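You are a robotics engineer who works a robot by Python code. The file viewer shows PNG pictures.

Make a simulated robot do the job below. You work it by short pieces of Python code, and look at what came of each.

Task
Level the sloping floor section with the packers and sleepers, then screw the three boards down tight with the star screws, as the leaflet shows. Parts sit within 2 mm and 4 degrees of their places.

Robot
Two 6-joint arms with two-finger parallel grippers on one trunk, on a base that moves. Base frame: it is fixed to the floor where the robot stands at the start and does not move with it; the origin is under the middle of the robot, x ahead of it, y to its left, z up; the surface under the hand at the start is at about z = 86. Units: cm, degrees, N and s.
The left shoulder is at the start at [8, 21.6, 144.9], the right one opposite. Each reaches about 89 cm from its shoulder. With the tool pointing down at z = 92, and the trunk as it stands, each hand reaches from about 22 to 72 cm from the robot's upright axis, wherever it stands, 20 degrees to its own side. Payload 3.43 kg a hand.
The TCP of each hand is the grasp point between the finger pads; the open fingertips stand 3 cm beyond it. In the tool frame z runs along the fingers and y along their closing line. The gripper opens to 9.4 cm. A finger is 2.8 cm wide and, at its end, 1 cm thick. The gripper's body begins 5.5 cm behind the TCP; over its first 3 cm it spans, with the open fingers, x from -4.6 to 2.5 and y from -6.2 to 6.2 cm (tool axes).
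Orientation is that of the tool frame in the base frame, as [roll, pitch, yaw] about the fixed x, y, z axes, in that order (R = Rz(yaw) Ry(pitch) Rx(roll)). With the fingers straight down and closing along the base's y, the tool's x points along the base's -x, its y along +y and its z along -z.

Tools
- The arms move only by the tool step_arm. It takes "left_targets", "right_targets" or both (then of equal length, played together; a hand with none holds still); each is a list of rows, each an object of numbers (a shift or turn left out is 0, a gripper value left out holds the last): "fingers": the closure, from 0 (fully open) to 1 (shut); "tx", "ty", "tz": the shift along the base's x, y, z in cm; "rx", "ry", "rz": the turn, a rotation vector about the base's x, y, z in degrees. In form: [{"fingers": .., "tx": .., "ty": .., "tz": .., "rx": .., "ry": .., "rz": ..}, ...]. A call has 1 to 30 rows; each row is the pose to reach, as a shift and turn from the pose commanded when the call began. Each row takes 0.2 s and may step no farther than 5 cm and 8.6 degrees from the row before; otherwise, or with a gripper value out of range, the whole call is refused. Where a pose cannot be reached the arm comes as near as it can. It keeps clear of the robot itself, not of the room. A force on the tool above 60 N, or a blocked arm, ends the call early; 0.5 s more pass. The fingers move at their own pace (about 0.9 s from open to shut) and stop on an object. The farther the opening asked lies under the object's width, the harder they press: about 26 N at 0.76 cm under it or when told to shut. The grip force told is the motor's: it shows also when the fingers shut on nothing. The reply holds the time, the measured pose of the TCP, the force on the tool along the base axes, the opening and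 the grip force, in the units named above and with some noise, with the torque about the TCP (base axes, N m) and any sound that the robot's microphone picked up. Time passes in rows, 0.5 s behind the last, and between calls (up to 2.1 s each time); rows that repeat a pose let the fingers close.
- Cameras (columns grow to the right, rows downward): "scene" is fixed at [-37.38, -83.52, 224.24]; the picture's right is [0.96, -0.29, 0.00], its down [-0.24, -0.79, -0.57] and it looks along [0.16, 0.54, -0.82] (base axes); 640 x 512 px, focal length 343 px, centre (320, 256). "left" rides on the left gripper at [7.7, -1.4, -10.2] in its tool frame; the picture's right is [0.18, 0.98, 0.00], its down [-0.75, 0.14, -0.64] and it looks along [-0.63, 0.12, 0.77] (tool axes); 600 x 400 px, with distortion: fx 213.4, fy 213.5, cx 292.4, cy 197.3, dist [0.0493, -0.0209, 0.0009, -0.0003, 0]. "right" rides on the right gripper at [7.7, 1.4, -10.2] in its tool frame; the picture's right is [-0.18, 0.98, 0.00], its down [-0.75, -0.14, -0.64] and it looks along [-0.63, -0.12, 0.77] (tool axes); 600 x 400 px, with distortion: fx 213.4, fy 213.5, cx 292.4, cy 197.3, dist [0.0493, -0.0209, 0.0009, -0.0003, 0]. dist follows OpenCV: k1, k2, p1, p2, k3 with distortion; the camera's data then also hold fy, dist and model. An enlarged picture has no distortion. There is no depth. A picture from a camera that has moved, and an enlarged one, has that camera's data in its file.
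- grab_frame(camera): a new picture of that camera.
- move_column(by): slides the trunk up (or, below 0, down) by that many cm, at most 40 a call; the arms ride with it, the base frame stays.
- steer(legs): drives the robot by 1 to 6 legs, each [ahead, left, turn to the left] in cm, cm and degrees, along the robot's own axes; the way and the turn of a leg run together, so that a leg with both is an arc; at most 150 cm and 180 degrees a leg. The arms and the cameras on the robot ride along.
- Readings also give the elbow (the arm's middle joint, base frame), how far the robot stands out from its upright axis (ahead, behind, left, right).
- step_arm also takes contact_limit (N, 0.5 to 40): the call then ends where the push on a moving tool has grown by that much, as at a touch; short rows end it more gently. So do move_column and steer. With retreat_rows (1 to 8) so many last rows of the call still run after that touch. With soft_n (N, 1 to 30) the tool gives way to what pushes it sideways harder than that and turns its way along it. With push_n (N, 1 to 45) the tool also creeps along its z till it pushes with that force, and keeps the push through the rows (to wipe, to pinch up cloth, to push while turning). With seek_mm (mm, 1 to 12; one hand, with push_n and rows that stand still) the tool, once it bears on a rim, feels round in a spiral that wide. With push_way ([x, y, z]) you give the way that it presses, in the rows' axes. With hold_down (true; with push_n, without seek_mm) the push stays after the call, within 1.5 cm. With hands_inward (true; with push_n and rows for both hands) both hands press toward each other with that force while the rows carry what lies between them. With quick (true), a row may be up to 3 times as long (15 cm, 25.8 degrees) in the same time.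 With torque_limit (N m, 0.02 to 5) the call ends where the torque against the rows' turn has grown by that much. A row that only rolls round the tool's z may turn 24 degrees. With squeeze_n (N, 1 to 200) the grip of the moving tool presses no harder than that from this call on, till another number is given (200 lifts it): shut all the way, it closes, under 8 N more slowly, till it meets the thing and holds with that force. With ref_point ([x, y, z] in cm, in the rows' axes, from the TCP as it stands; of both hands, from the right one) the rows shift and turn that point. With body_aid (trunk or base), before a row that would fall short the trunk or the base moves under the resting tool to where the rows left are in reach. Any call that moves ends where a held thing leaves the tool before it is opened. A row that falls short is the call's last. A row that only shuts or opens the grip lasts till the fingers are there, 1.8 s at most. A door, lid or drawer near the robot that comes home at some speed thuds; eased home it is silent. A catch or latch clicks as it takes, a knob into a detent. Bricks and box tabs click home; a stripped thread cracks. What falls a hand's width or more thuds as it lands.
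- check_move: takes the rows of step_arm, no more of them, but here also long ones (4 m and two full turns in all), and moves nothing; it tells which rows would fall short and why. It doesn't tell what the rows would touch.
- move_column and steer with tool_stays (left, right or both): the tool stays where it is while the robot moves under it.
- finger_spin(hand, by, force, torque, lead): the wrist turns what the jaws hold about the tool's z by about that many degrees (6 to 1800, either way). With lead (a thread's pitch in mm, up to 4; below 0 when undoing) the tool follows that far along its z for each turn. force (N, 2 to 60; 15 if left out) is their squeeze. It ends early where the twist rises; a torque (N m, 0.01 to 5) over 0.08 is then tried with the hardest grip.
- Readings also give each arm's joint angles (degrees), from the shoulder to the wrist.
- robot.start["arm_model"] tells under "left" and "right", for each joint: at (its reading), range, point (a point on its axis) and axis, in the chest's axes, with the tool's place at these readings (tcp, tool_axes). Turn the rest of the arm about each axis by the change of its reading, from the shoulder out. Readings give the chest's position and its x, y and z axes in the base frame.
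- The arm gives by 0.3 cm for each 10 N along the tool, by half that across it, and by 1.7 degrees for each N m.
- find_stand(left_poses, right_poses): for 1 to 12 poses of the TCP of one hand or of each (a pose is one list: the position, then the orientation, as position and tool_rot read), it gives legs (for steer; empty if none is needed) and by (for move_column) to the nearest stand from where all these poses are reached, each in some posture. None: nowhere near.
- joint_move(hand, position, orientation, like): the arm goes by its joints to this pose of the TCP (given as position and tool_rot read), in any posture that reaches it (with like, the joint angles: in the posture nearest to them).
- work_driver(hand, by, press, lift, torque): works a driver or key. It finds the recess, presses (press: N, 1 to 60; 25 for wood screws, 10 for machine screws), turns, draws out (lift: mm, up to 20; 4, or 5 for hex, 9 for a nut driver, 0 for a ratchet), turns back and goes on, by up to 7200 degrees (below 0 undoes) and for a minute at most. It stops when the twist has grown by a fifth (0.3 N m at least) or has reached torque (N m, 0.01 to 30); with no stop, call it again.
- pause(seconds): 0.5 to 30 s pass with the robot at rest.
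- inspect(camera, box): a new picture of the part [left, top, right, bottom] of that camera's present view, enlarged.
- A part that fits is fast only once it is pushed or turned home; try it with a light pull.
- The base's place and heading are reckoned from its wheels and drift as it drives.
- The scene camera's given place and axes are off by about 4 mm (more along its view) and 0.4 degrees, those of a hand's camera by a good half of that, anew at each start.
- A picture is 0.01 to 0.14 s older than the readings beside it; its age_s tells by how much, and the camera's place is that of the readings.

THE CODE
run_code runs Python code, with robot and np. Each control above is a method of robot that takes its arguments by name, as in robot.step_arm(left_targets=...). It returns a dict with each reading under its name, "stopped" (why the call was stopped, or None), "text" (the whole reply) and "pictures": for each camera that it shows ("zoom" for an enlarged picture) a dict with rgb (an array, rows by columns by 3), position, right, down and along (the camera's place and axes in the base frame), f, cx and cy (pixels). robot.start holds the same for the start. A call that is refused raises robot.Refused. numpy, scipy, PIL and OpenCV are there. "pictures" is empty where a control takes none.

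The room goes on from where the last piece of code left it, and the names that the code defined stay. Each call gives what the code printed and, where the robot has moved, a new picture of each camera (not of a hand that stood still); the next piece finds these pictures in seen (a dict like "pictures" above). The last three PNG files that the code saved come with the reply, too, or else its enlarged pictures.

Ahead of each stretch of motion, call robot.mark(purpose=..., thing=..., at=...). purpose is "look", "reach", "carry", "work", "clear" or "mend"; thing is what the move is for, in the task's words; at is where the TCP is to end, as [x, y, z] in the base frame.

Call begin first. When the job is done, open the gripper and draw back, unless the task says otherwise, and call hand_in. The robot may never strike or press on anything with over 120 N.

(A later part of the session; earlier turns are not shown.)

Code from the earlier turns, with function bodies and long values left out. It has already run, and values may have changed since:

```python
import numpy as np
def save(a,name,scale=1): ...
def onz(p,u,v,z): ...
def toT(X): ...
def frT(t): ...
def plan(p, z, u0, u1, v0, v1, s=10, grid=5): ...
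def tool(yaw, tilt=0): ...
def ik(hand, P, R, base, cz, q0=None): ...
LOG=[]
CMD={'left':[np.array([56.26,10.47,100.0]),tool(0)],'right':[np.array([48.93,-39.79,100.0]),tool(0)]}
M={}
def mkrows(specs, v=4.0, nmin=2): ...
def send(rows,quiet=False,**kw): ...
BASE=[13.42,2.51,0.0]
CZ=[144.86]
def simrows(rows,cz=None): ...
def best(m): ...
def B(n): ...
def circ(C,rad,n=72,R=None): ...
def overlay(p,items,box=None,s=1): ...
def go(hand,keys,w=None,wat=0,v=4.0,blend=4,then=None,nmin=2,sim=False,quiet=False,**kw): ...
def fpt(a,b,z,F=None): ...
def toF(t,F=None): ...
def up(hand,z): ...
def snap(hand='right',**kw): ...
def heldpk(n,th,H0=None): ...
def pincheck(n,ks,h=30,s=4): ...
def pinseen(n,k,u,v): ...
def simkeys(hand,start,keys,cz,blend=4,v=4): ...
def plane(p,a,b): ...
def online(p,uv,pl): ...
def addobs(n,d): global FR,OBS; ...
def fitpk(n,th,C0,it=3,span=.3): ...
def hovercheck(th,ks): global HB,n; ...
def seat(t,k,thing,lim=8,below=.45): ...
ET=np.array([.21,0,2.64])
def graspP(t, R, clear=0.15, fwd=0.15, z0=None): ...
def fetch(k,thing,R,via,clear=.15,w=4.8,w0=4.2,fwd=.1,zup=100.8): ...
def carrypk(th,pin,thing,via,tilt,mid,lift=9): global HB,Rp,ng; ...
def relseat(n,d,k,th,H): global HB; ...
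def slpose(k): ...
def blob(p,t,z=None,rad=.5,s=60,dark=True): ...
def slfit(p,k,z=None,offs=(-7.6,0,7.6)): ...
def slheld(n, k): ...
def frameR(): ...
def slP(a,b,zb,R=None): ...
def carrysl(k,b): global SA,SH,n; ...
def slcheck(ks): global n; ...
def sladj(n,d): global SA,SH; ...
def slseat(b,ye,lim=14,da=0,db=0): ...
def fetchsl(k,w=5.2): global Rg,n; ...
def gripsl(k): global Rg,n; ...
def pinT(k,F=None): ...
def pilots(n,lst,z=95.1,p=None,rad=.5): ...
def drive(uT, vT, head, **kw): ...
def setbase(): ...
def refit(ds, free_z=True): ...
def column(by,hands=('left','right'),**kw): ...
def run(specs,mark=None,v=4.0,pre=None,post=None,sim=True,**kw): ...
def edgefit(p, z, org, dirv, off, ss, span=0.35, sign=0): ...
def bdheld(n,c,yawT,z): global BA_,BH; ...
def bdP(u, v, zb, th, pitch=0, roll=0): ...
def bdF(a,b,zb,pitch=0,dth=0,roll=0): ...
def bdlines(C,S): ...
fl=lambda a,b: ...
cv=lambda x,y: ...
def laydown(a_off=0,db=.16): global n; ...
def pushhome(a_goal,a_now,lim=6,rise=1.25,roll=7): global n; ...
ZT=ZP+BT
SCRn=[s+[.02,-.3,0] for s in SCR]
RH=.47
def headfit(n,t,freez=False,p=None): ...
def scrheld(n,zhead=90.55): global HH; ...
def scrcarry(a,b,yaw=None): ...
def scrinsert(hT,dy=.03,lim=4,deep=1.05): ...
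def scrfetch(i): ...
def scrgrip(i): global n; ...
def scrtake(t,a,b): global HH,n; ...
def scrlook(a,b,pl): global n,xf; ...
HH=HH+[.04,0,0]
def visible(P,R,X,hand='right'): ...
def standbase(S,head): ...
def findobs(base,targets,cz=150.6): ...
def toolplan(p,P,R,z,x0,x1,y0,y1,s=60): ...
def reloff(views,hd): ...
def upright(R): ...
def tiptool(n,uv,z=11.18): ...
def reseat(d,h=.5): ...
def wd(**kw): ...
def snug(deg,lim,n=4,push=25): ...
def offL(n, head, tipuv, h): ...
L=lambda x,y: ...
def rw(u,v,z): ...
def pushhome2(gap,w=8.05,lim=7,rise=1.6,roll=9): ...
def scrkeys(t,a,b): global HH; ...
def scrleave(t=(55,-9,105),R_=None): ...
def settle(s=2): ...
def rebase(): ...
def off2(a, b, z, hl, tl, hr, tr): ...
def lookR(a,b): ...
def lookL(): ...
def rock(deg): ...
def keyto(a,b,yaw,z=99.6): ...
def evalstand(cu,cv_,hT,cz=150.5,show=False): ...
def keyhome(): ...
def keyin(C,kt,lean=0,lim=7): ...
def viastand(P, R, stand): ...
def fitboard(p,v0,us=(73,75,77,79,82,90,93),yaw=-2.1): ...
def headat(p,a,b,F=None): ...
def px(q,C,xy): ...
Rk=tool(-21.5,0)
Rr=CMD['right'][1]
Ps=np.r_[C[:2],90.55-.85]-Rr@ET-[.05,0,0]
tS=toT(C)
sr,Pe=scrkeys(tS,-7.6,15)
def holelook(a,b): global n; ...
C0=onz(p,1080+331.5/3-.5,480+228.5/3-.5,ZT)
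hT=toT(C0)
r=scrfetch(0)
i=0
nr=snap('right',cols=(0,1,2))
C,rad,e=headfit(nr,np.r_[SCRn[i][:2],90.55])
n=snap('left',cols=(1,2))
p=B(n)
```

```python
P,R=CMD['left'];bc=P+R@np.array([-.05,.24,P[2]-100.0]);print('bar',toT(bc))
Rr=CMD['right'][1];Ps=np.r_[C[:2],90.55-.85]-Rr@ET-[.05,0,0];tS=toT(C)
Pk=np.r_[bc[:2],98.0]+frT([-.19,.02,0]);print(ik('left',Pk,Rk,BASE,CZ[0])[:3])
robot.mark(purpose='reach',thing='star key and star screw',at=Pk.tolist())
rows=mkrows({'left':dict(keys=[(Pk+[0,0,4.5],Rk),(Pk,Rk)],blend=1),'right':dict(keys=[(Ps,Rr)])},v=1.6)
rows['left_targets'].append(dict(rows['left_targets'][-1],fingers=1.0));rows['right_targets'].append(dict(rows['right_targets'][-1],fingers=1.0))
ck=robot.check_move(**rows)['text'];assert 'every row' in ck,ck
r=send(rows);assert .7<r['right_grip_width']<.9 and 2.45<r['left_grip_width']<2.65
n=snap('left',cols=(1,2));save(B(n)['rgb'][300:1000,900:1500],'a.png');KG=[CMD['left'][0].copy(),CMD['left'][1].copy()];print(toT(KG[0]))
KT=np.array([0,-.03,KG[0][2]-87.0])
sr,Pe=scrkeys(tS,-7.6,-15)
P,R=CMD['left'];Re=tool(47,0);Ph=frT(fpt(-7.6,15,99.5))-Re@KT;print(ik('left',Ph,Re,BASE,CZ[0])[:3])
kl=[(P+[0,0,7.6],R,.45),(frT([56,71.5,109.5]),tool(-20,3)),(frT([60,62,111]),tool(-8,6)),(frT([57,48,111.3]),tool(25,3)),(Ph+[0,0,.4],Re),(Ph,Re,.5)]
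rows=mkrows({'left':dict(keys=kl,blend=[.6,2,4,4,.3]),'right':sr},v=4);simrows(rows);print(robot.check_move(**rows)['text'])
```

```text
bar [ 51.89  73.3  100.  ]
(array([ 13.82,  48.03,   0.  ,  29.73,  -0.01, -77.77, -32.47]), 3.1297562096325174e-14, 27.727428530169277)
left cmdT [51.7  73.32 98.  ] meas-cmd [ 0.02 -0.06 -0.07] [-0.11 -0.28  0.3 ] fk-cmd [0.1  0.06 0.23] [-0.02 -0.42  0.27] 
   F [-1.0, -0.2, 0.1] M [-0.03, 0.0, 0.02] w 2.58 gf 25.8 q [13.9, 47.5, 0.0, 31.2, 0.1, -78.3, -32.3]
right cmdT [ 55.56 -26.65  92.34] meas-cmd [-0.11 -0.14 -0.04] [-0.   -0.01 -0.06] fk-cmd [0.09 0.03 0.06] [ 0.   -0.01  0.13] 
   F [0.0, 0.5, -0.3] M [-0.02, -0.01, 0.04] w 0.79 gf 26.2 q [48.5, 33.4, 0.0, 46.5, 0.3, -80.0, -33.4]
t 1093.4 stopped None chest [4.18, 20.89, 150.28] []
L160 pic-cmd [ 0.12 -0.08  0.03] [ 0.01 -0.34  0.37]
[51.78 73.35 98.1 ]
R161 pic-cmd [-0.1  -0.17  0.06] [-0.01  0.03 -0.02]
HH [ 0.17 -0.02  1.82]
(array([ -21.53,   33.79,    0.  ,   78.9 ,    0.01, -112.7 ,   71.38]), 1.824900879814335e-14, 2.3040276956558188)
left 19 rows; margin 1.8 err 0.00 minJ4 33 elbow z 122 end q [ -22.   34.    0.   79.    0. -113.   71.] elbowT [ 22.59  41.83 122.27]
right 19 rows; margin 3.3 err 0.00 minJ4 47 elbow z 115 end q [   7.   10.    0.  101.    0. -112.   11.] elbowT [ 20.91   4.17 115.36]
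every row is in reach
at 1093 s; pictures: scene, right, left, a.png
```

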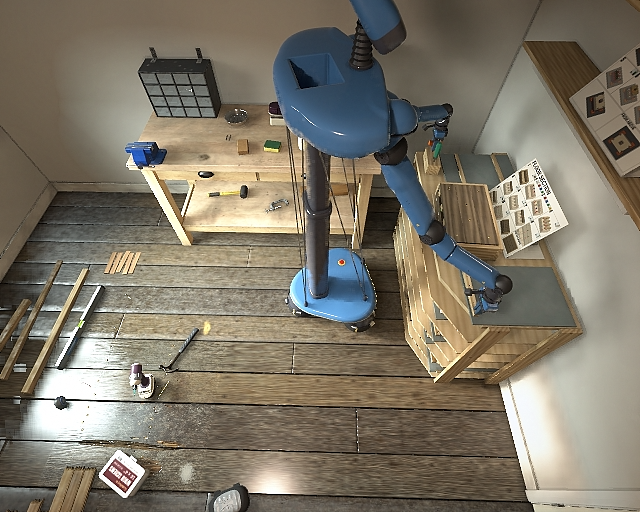

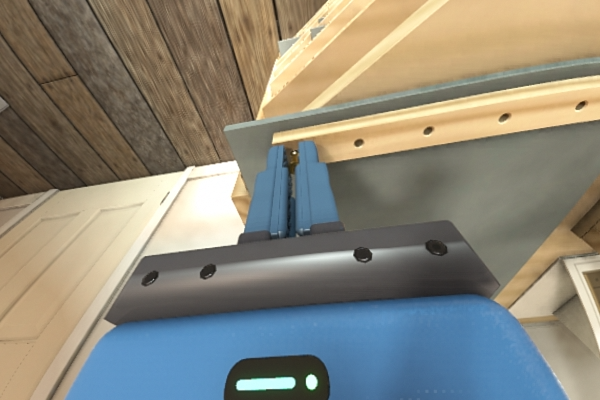

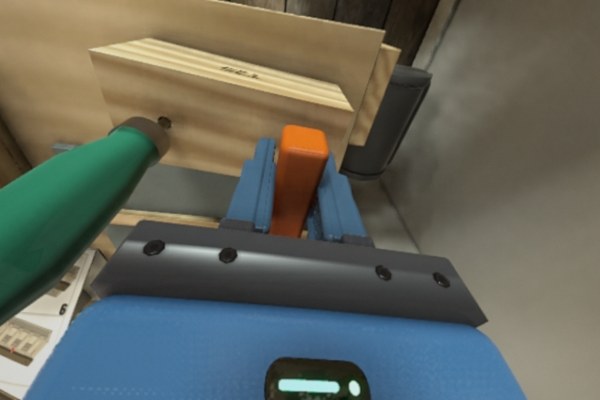

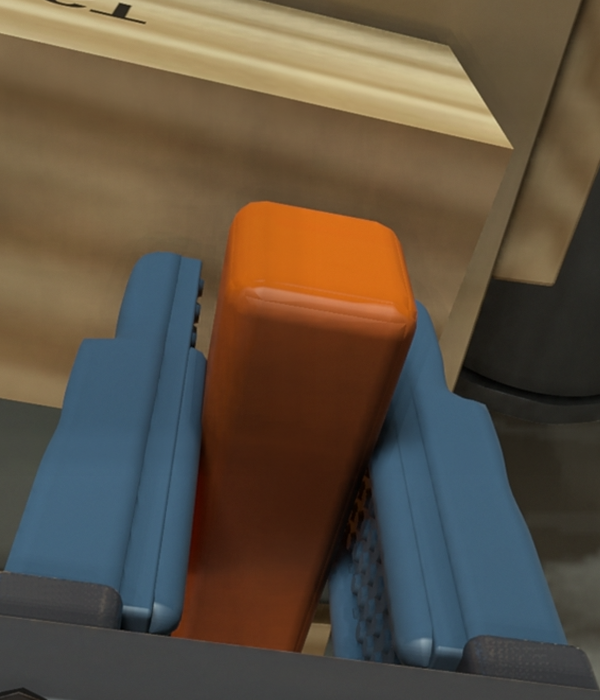

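```python
Re=tool(31,0);Ph=frT(fpt(-7.6,15,99.5))-Re@KT
kl=[(P+[0,0,7.6],R,.45),(frT([56,71.5,109.5]),tool(-20,3)),(frT([60,62,111]),tool(-10,6)),(frT([57,48,111.3]),tool(16,3)),(Ph+[0,0,.4],Re),(Ph,Re,.5)]
r=run({'left':dict(keys=kl,blend=[.6,2,4,4,.3]),'right':sr},('carry','star screw and star key',Pe))
p=holelook(-7.6,-15)
```

```text
left 18 rows; margin 1.8 err 0.00 minJ4 33 elbow z 122 end q [ -22.   34.    0.   79.    0. -113.   55.] elbowT [ 22.59  41.84 122.27]
right 18 rows; margin 3.3 err 0.00 minJ4 48 elbow z 115 end q [   7.   10.    0.  101.    0. -112.   11.] elbowT [ 20.91   4.17 115.36]
left cmdT [ 53.12  38.43 110.6 ] meas-cmd [ 0.16 -0.16 -0.1 ] [-0.34 -0.21 -0.2 ] fk-cmd [0.19 0.07 0.  ] [-0.25 -0.12 -0.33] 
   F [0.0, -0.1, -0.1] M [0.04, 0.01, 0.01] w 2.58 gf 26.5 q [-21.3, 33.9, 0.0, 78.7, 0.2, -112.4, 54.9]
right cmdT [ 51.51   8.47 103.26] meas-cmd [ 0.21  0.12 -0.09] [ 0.15 -0.18  0.15] fk-cmd [ 0.21  0.22 -0.07] [-0.03 -0.17  0.21] 
   F [0.5, -0.2, -0.3] M [0.02, 0.0, 0.0] w 0.79 gf 25.4 q [7.0, 10.6, 0.0, 101.1, 0.3, -111.4, 11.5]
t 1098.1 stopped None chest [4.19, 20.9, 150.29] []
R162 pic-cmd [0.24 0.02 0.01] [-0.1  -0.15  0.11]
head [ -7.45 -14.78 101.38]
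at 1098 s; pictures: scene, right, left, a.png
```

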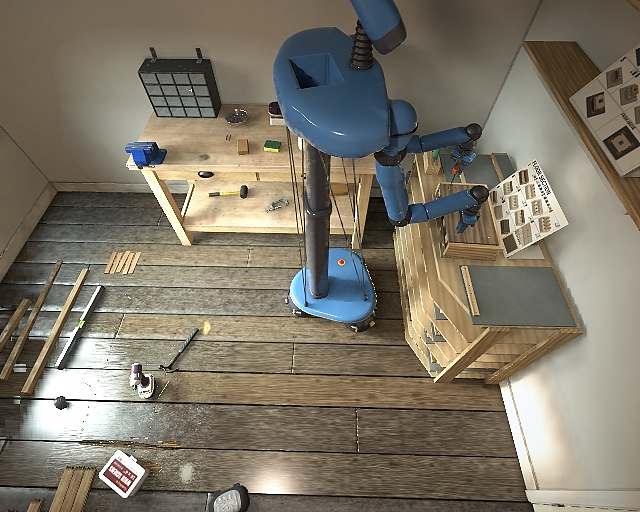

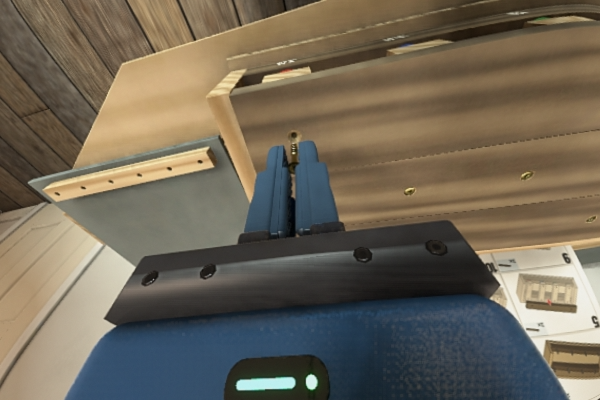

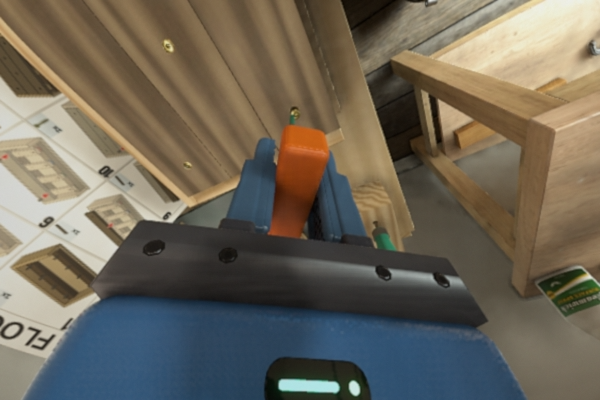

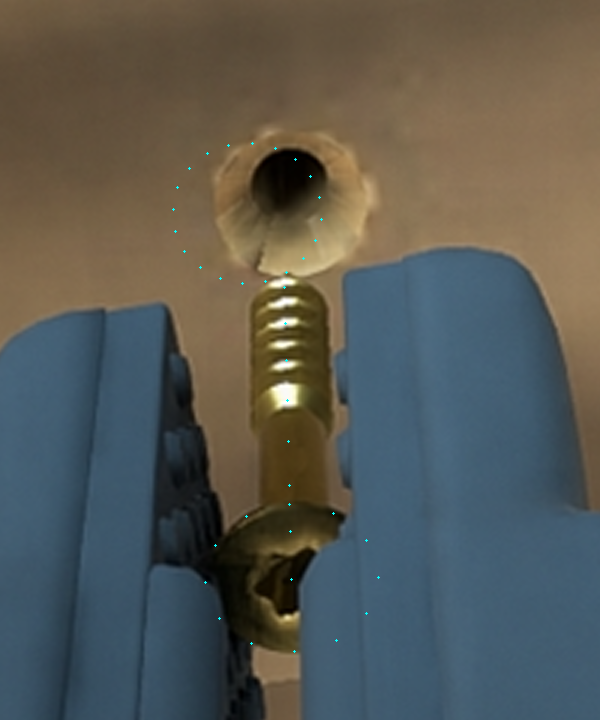

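```python
C0=onz(p,1080+291/3-.5,480+204/3-.5,ZT);hT=toT(C0);print(toF(hT))
r=scrinsert(hT+[-.01,0,0],deep=1.0,lim=5)
nr=snap('right');p=B(nr);save(plan(p,ZT,46,62,0,34,s=32,grid=0),'a.png');save(overlay(B(nr),[circ(frT(hT),.5,20)],[1060,500,1300,760],3),'b.png')
```

```text
[ -7.62 -14.7   97.03]
t 1100.9 stopped None chest [4.17, 21.17, 150.19] []
F [1.2, 0.8, 3.7] w 0.79 head over board 1.10
R163 pic-cmd [-0.13 -0.1   0.16] [ 0.11 -0.23 -0.07]
at 1101 s; pictures: scene, right, a.png, b.png
```

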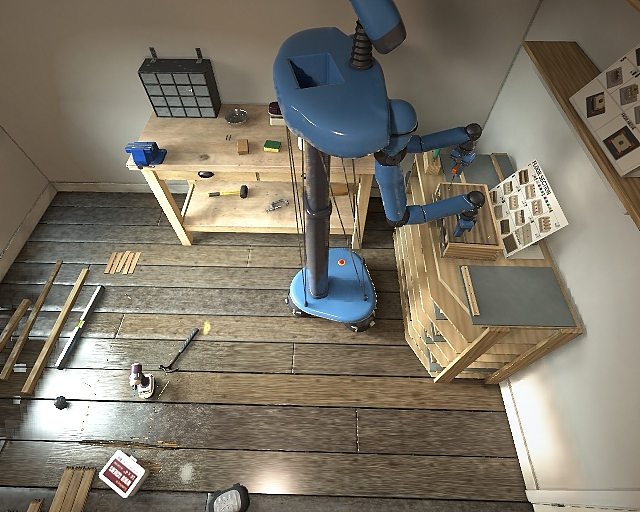

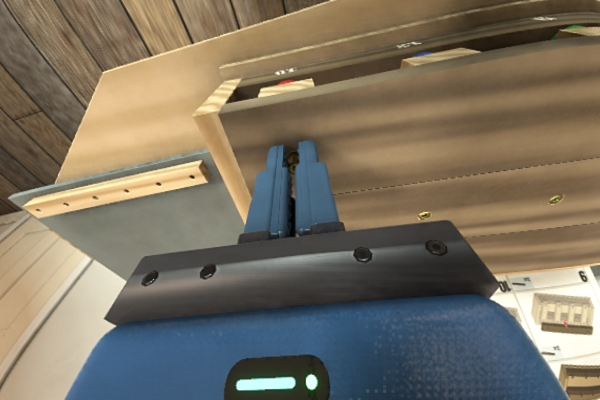

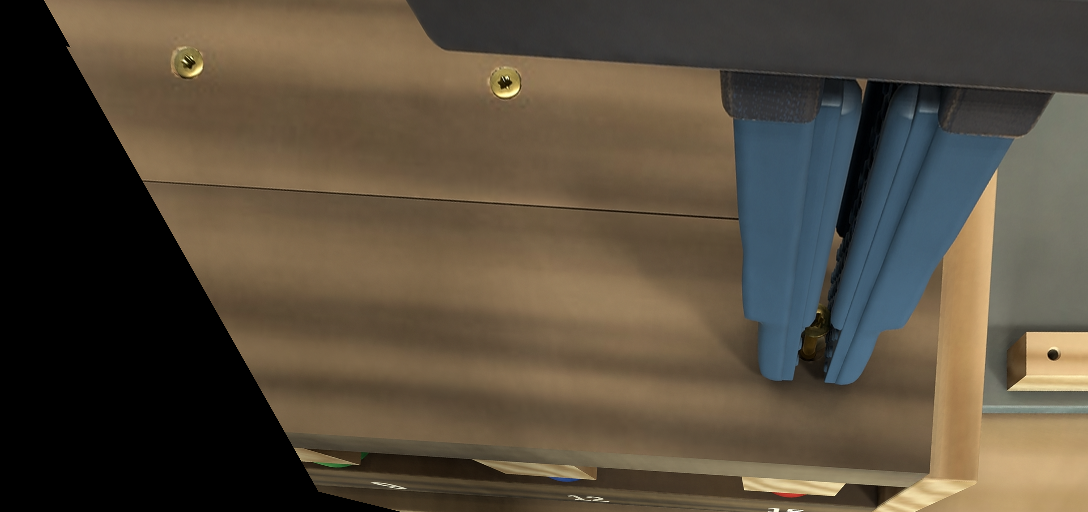

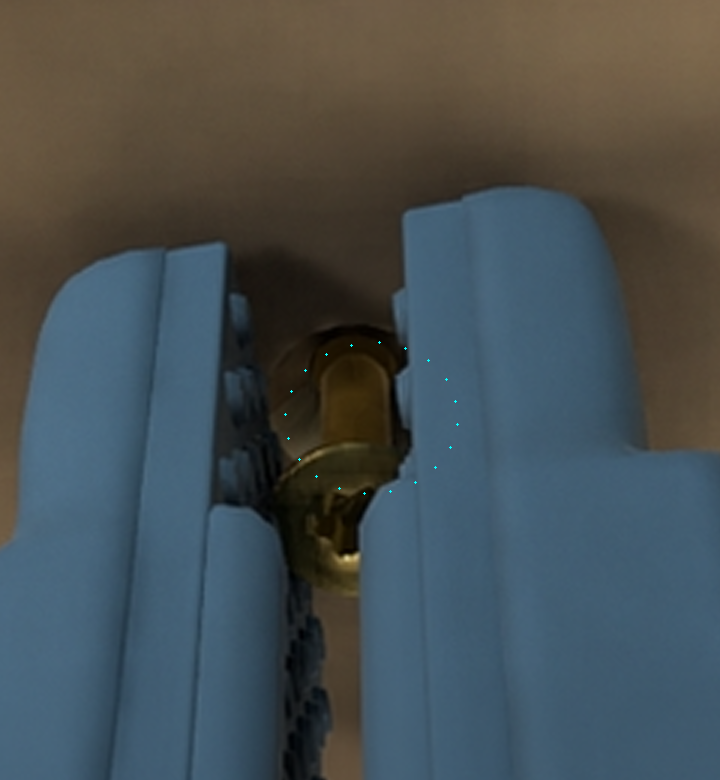

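```python
tg=[fpt(-7.6,15,98),fpt(-7.6,-15,98)];out=[]
for u in (42,45,48,51):
  for v in (-20,-17,-14):
    for z in (103,106):
      for yaw in (-5,8,21,34,47):
        for tilt in (12,20,28):
            P=frT([u,v,z]);R=tool(yaw,tilt)
            if not all(visible(P,R,frT(t)+[0,0,dz]) for t in tg for dz in(-1.5,2)): continue
            q,e,m,el=ik('right',P,R,BASE,CZ[0])
            if e<.05 and m>6: out.append((abs(yaw+21)+tilt-z+100+abs(u-50),u,v,z,yaw,tilt,q.round().tolist()))
out.sort();print(len(out));[print(o) for o in out[:8]]
```

```text
9
(56, 45, -20, 106, 8, 28, [62.0, 5.0, 0.0, 109.0, 27.0, -103.0, -64.0])
(56, 45, -17, 106, 8, 28, [58.0, 2.0, 0.0, 113.0, 27.0, -103.0, -60.0])
(56, 45, -14, 106, 8, 28, [55.0, -1.0, 0.0, 117.0, 26.0, -101.0, -57.0])
(59, 42, -20, 106, 8, 28, [65.0, 2.0, 0.0, 113.0, 28.0, -105.0, -66.0])
(59, 42, -17, 106, 8, 28, [62.0, -2.0, 0.0, 117.0, 28.0, -104.0, -63.0])
(59, 42, -14, 106, 8, 28, [58.0, -5.0, 0.0, 120.0, 27.0, -103.0, -60.0])
(65, 51, -20, 106, 21, 28, [57.0, 15.0, 0.0, 96.0, 28.0, -104.0, -72.0])
(65, 51, -17, 106, 21, 28, [53.0, 12.0, 0.0, 101.0, 28.0, -104.0, -68.0])
at 1101 s; pictures: none, as the robot has not moved
```

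```python
r=scrleave((45,-17,106),tool(8,28))
n=lookL();nr=lookR(-7.6,15)
```

```text
right 12 rows; margin 4.6 err 0.00 minJ4 97 elbow z 114 end q [  58.    2.    0.  113.   27. -103.  -60.] elbowT [ 14.19  -0.42 114.19]
right cmdT [ 45. -17. 106.] meas-cmd [-0.07 -0.17 -0.17] [-0.3   0.26 -0.14] fk-cmd [-0.03  0.08 -0.13] [-0.29  0.3  -0.14] 
   F [-0.2, -0.7, -0.3] M [0.0, -0.01, 0.02] w 2.21 gf 0.1 q [58.1, 1.3, 0.0, 113.3, 26.2, -102.3, -60.4]
t 1104.6 stopped None chest [4.03, 20.98, 150.16] []
L164 pic-cmd [ 0.16 -0.11 -0.08] [-0.33  0.01 -0.25]
tip [-7.41 14.99 99.45]
R165 pic-cmd [-0.09 -0.13 -0.24] [-0.28  0.43 -0.35]
at 1105 s; pictures: scene, right, a.png, b.png
```

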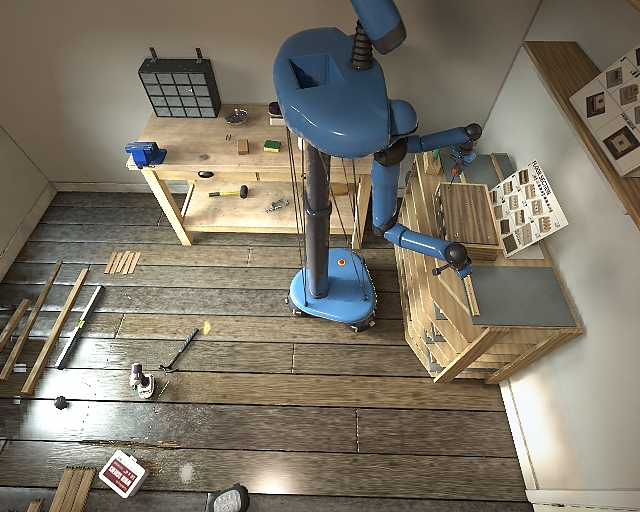

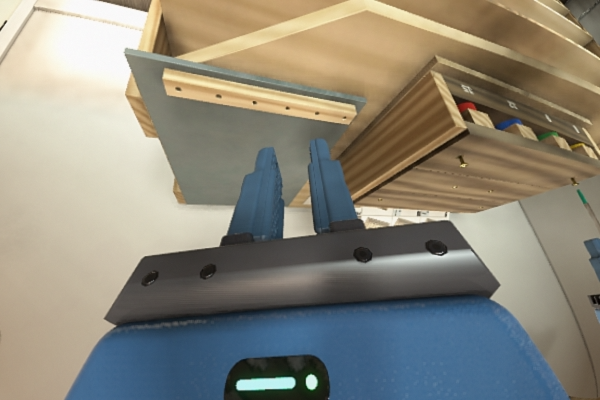

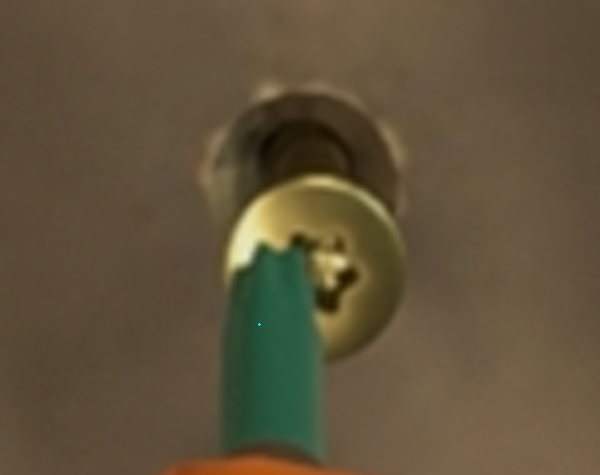

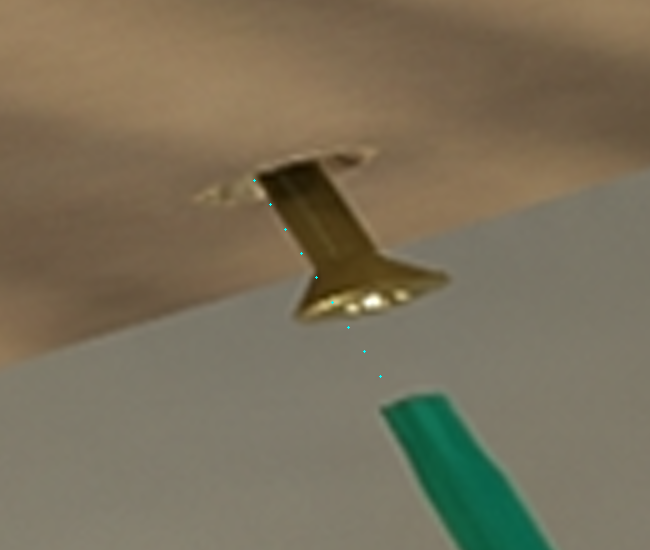

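```python
d=off2(-7.6,15,98.25,(315,271),(273,283),(372,299),(413,402))
assert np.abs(d[:2]).max()<.5 and .8<d[2]<1.5
reseat(d);r=wd();n=lookL();nr=lookR(-7.6,15)
```

```text
kt [ 0.2   0.01 11.1 ]
tip-head [-0.09 -0.35  1.05] res [ 0.15 -0.03 -0.15  0.12]
t 1105.4 stopped None chest [4.04, 20.99, 150.16] []
{'stopped': 'the bit has found no recess', 'left_position': [62.37, 20.24, 109.46], 'left_tool_rot': [180.0, -0.6, 162.4], 'left_ft_force': [1.3, -0.3, 0.3], 'left_mean force': [-0.14, 0.08, 2.78], 'left_ft_torque': [0.02, 0.04, 0.01], 'left_grip_width': 2.58, 'left_grip_force': 26.4, 'left_joint angles': [-21.2, 33.5, 0.0, 77.6, 0.1, -111.6, 6.5]}
['clock: 1168.3', 'stops so far: 2', 'turned: 0.0', 'stopped: the bit has found no recess']
L166 pic-cmd [-0.17 -0.03 -0.45] [ -0.05   0.62 -48.13]
tip [-7.78 15.2  98.47]
R167 pic-cmd [-0.01 -0.11 -0.05] [ 0.05  0.07 -0.12]
at 1168 s; pictures: scene, left, a.png, b.png
```

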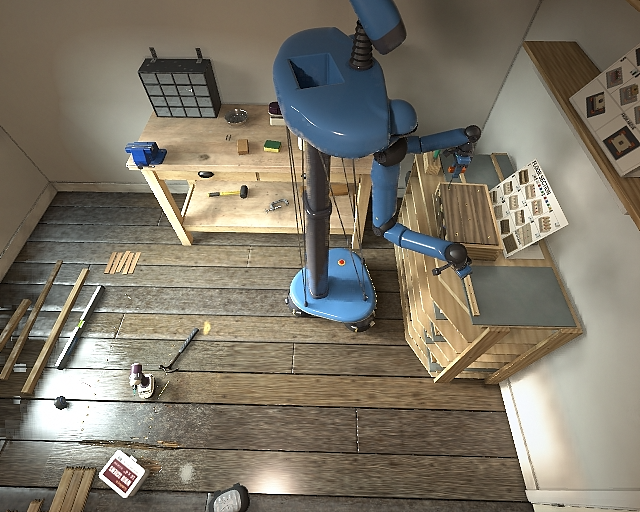

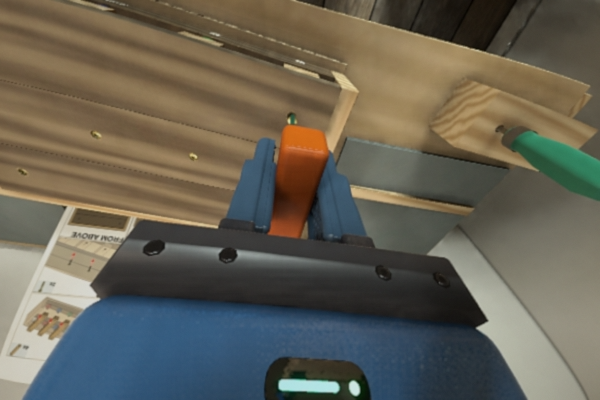

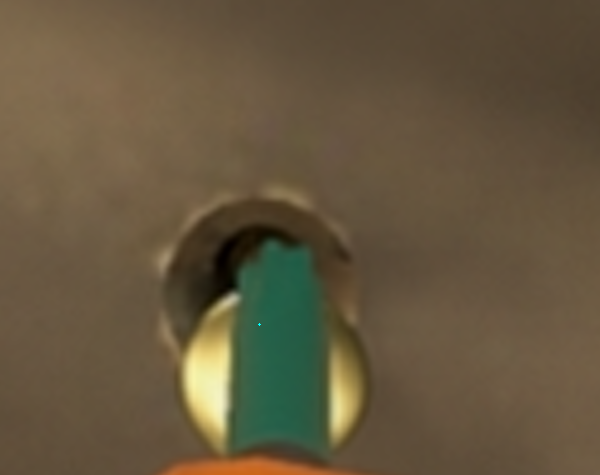

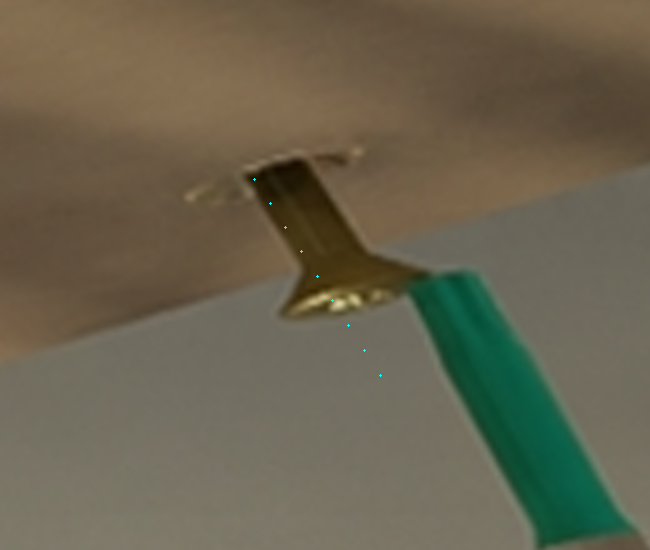

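```python
d=off2(-7.6,15,98.25,(276,381),(278,280),(355,297),(446,279))
p=B(n);P,R=CMD['left'];print(np.degrees(R.T@[0,0,-1.]),LOG[-1]['chest position'],LOG[-2]['left_position'],LOG[-2]['left_joint angles'])
print('csk',toF(toT(onz(p,1115+260/5,410+298/5,ZT))),'head',toF(toT(onz(p,1115+276/5,410+381/5,ZT+1.25))))
q=B('L164');print('before: csk',toF(toT(onz(q,1115+307/5,410+187/5,ZT))),'head',toF(toT(onz(q,1115+315/5,410+271/5,ZT+1.25))))
save(plan(p,ZT,46,66,16,46,s=36,grid=0),'a.png')
```

```text
kt [ 0.22  0.03 11.1 ]
tip-head [-0.54  0.09  0.13] res [ 0.25 -0.53 -0.52  0.71]
[-0.55  0.01 57.29] [4.0, 20.99, 150.16] [62.45, 20.09, 109.92] [-21.1, 33.8, 0.0, 77.9, 0.3, -112.0, 54.7]
csk [-7.42 15.31 97.03] head [-7.46 15.39 98.28]
before: csk [-7.57 15.23 97.03] head [-7.6  15.26 98.28]
at 1168 s; pictures: a.png
```

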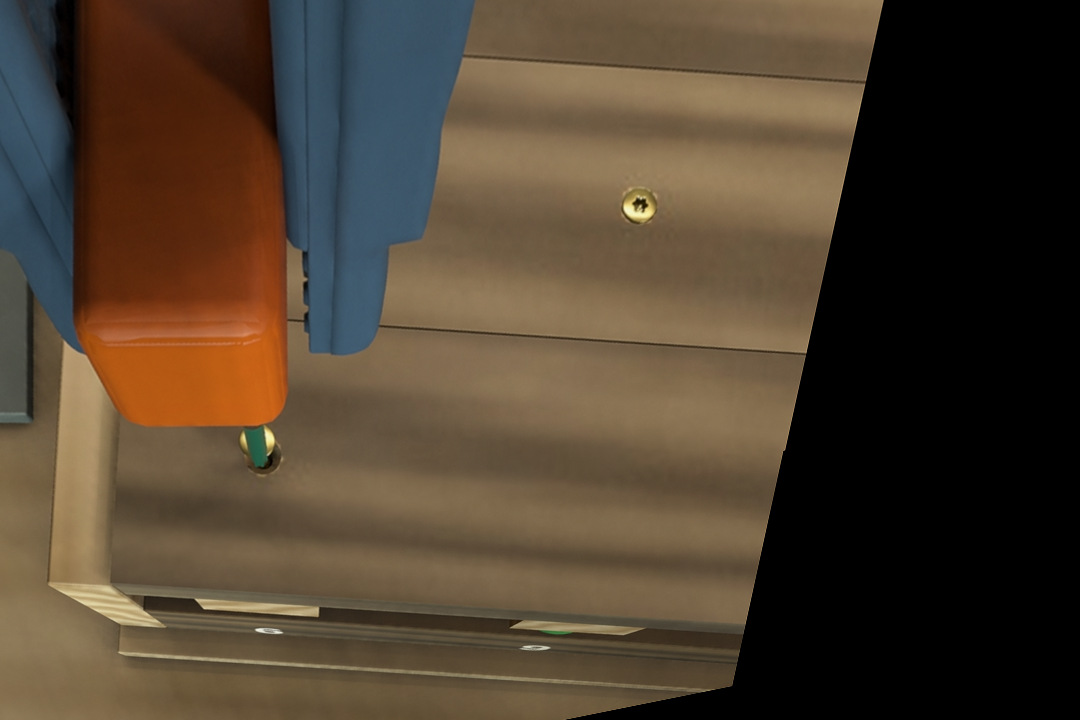

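```python
KT=np.array([.12,-.02,11.05])
P,R=CMD['left'];tip=P+R@KT;Rn=upright(R);Pn=tip-d+[0,0,.5]-Rn@KT
robot.mark(purpose='mend',thing='star screw',at=Pn.tolist())
r=go('left',[(P+[0,0,.4],R),(Pn,Rn)],v=.4,blend=.1)
n=lookL();nr=lookR(-7.6,15)
```

```text
left cmdT [ 53.52  38.74 109.94] meas-cmd [-0.13 -0.2  -0.03] [0.06 0.19 0.05] fk-cmd [-0.13  0.08  0.01] [-0.04  0.12  0.06] 
   F [0.3, -0.3, -0.6] M [-0.01, 0.03, 0.0] w 2.58 gf 25.7 q [-21.1, 33.9, 0.0, 77.5, 0.1, -111.5, 6.5]
t 1169.4 stopped None chest [4.03, 20.98, 150.16] []
L168 pic-cmd [-0.03 -0.13 -0.08] [0.08 0.05 0.11]
tip [-7.47 15.24 98.87]
R169 pic-cmd [-0.03 -0.08 -0.11] [ 0.08  0.14 -0.13]
at 1169 s; pictures: scene, left, a.png, b.png
```

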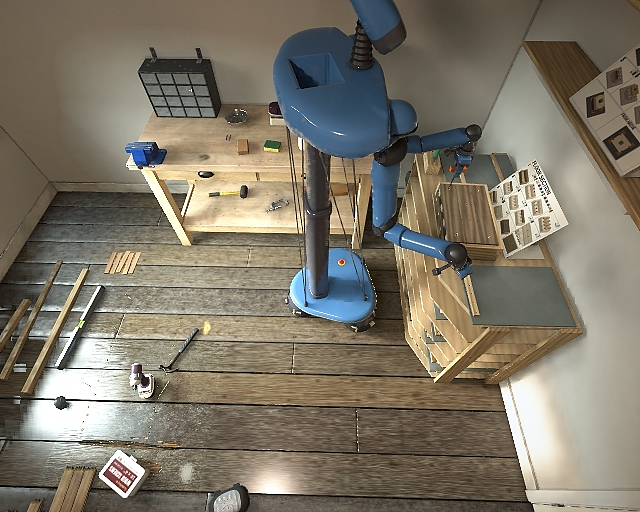

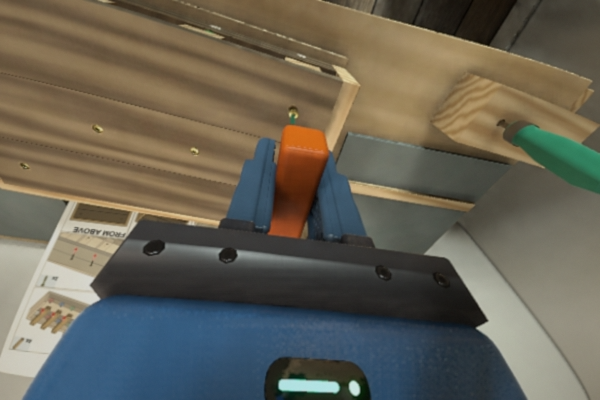

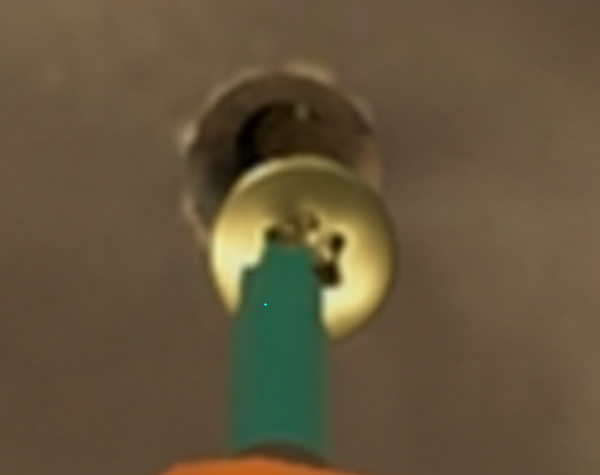

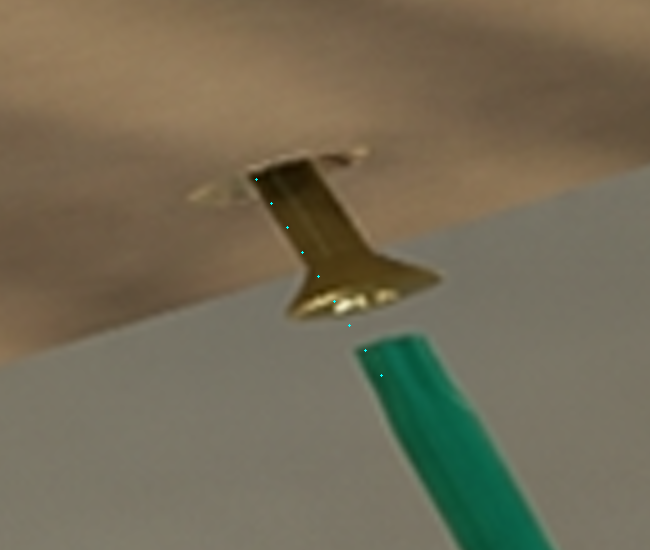

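```python
d=off2(-7.6,15,98.25,(303,250),(278,280),(364,297),(390,342))
```

```text
kt [ 0.24  0.03 11.05]
tip-head [-0.04 -0.11  0.49] res [ 0.17 -0.36 -0.36  0.49]
at 1169 s; pictures: none, as the robot has not moved
```

```python
robot.mark(purpose='work',thing='star screw',at=CMD['left'][0].tolist())
r=wd();n=lookL();nr=lookR(-7.6,15)
```

```text
{'stopped': 'it turns freely and follows no thread', 'left_position': [62.65, 19.64, 109.71], 'left_tool_rot': [-179.7, 0.6, 27.8], 'left_ft_force': [0.2, 0.6, -0.2], 'left_ft_torque': [0.02, -0.01, -0.01], 'left_grip_width': 2.58, 'left_grip_force': 26.6, 'left_joint angles': [-21.6, 34.1, 0.0, 76.8, 0.2, -111.5, -127.7]}
['clock: 1226.7', 'stops so far: 2', 'turned: 786.0', 'stopped: it turns freely and follows no thread']
L170 pic-cmd [-0.19 -0.47 -0.2 ] [  -0.82    0.32 -134.52]
tip [-7.4  14.86 98.69]
R171 pic-cmd [-0.   -0.    0.05] [ 0.1   0.06 -0.06]
at 1227 s; pictures: scene, left, a.png, b.png
```

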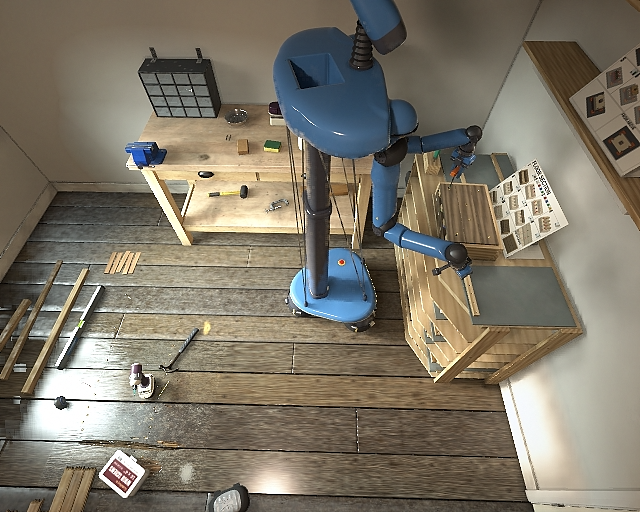

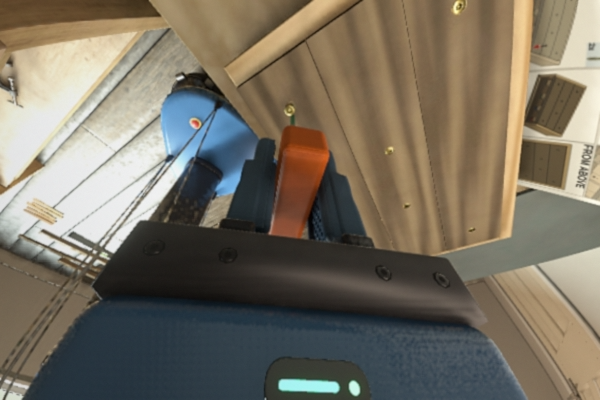

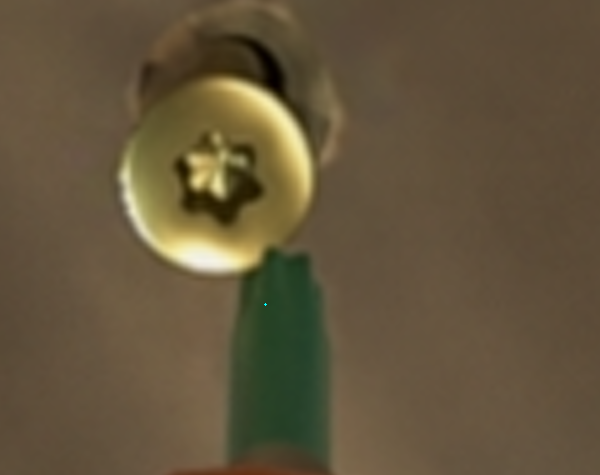

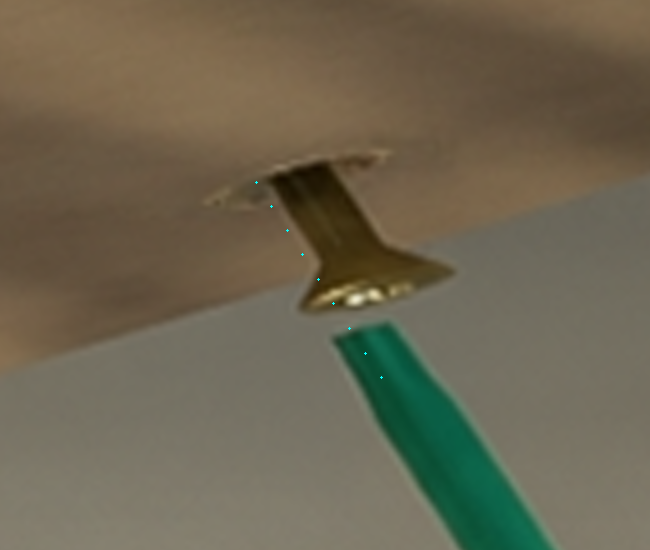

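```python
d=off2(-7.6,15,98.2,(217,175),(279,288),(377,290),(363,330))
p=B(n);print('csk',toF(toT(onz(p,1115+237/5,410+103/5,ZT))),'head',toF(toT(onz(p,1115+217/5,410+175/5,ZT+1.15))),LOG[-1]['chest position'])
robot.mark(purpose='mend',thing='star screw',at=CMD['left'][0].tolist())
P,R=CMD['left'];tip=P+R@KT;Rn=upright(R);Pn=tip-d+[0,0,.45]-Rn@KT
r=go('left',[(Pn,Rn)],v=.4)
n=lookL();nr=lookR(-7.6,15)
```

```text
kt [ 0.2   0.04 11.05]
tip-head [-0.12 -0.5   0.41] res [ 0.15 -0.04  0.16 -0.07]
csk [-7.33 15.3  97.03] head [-7.39 15.36 98.18] [4.08, 20.97, 150.16]
left cmdT [ 53.23  38.67 109.78] meas-cmd [ 0.01 -0.09 -0.15] [-0.14  0.04 -0.04] fk-cmd [0.05 0.1  0.  ] [-0.04  0.12 -0.03] 
   F [0.2, -0.2, -1.5] M [0.02, 0.01, 0.02] w 2.58 gf 26.2 q [-21.1, 33.6, 0.0, 77.7, 0.1, -111.4, -128.2]
t 1227.6 stopped None chest [4.02, 20.99, 150.16] []
L172 pic-cmd [ 0.08 -0.06 -0.  ] [-0.12  0.04  0.09]
tip [-7.44 15.38 98.69]
R173 pic-cmd [-0.03 -0.02  0.02] [ 0.06  0.01 -0.09]
at 1228 s; pictures: scene, left, a.png, b.png
```

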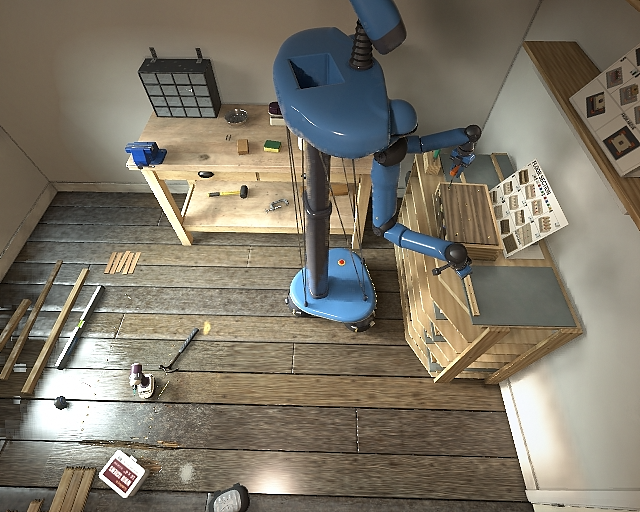

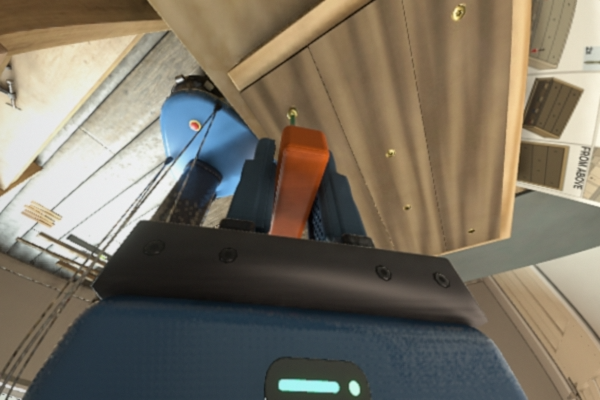

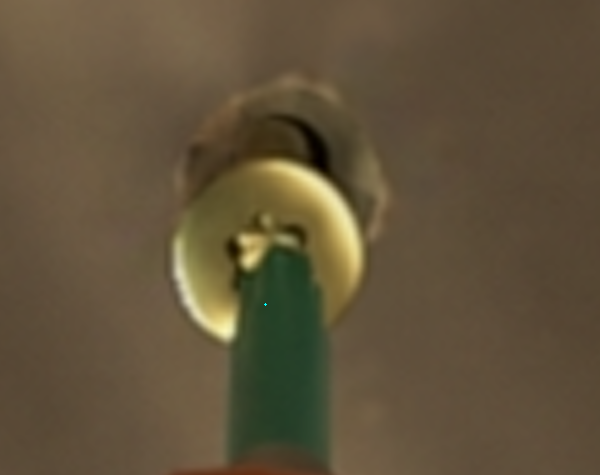

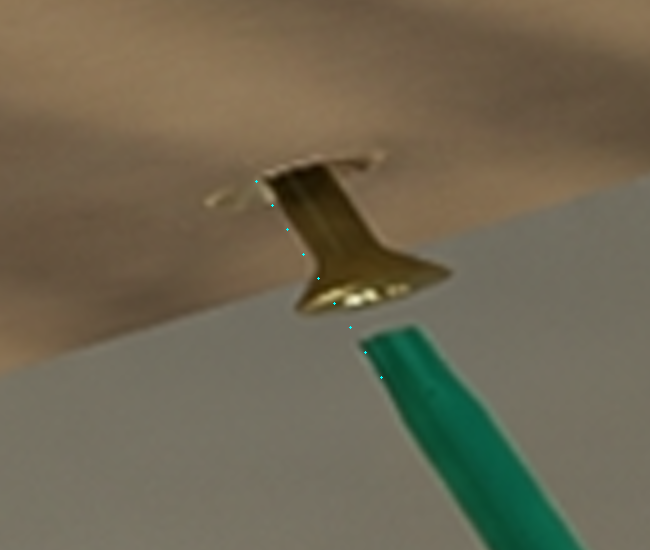

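```python
d=off2(-7.6,15,98.2,(268,254),(279,286),(374,290),(388,334))
robot.mark(purpose='work',thing='star screw',at=CMD['left'][0].tolist())
r=wd();n=lookL();nr=lookR(-7.6,15)
```

```text
kt [ 0.21  0.04 11.05]
tip-head [ 0.04 -0.05  0.42] res [ 0.33 -0.09  0.37 -0.17]
{'stopped': None, 'left_position': [62.44, 20.36, 109.07], 'left_tool_rot': [-179.6, 0.8, 24.2], 'left_ft_force': [0.5, -0.4, -0.9], 'left_ft_torque': [-0.03, -0.01, 0.02], 'left_grip_width': 2.58, 'left_grip_force': 25.8, 'left_joint angles': [-21.0, 33.5, 0.0, 76.7, 0.2, -111.0, -131.9]}
['clock: 1279.8', 'stops so far: 2', 'turned: 622.0']
L174 pic-cmd [-0.1   0.09 -0.8 ] [ 0.26  0.61 -3.48]
tip [-7.74 15.44 98.03]
R175 pic-cmd [ 0.   -0.02  0.04] [ 0.05  0.04 -0.09]
at 1280 s; pictures: scene, left, a.png, b.png
```

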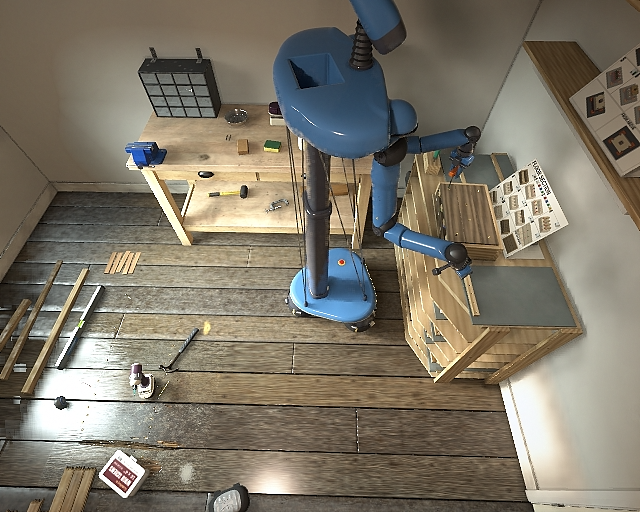

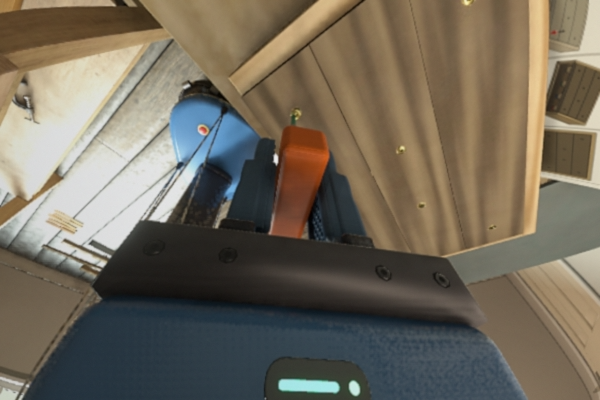

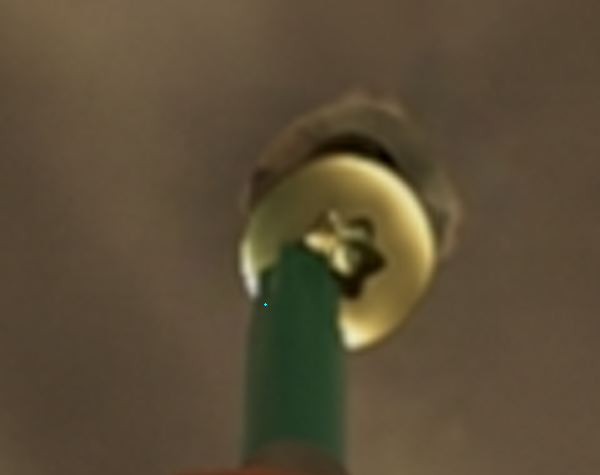

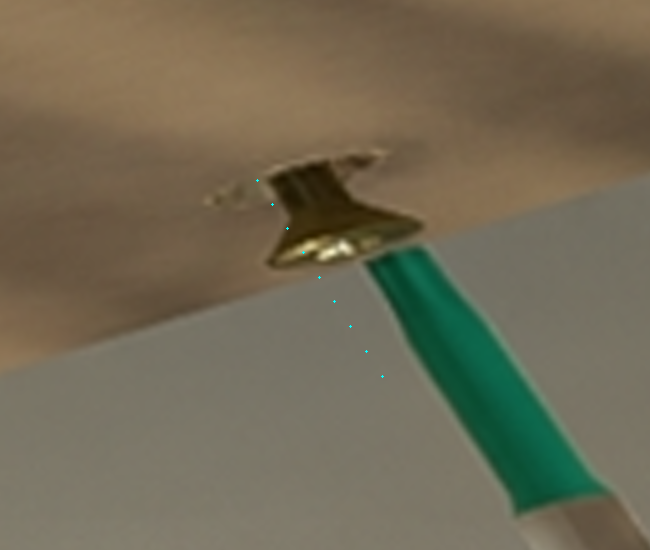

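```python
d=off2(-7.6,15,97.72,(339,251),(296,280),(346,244),(394,254))
assert np.abs(d).max()<.4
reseat(d,.45);n=lookL();nr=lookR(-7.6,15)
```

```text
kt [ 0.26  0.12 11.05]
tip-head [-0.18  0.13  0.2 ] res [ 0.2  -0.06  0.22 -0.09]
t 1280.5 stopped None chest [4.04, 20.98, 150.16] []
L176 pic-cmd [ 0.14 -0.04 -0.17] [ 0.01 -0.06  0.01]
tip [-7.43 15.4  98.24]
R177 pic-cmd [-0.02 -0.04  0.  ] [ 0.07  0.05 -0.1 ]
at 1280 s; pictures: scene, a.png, b.png
```

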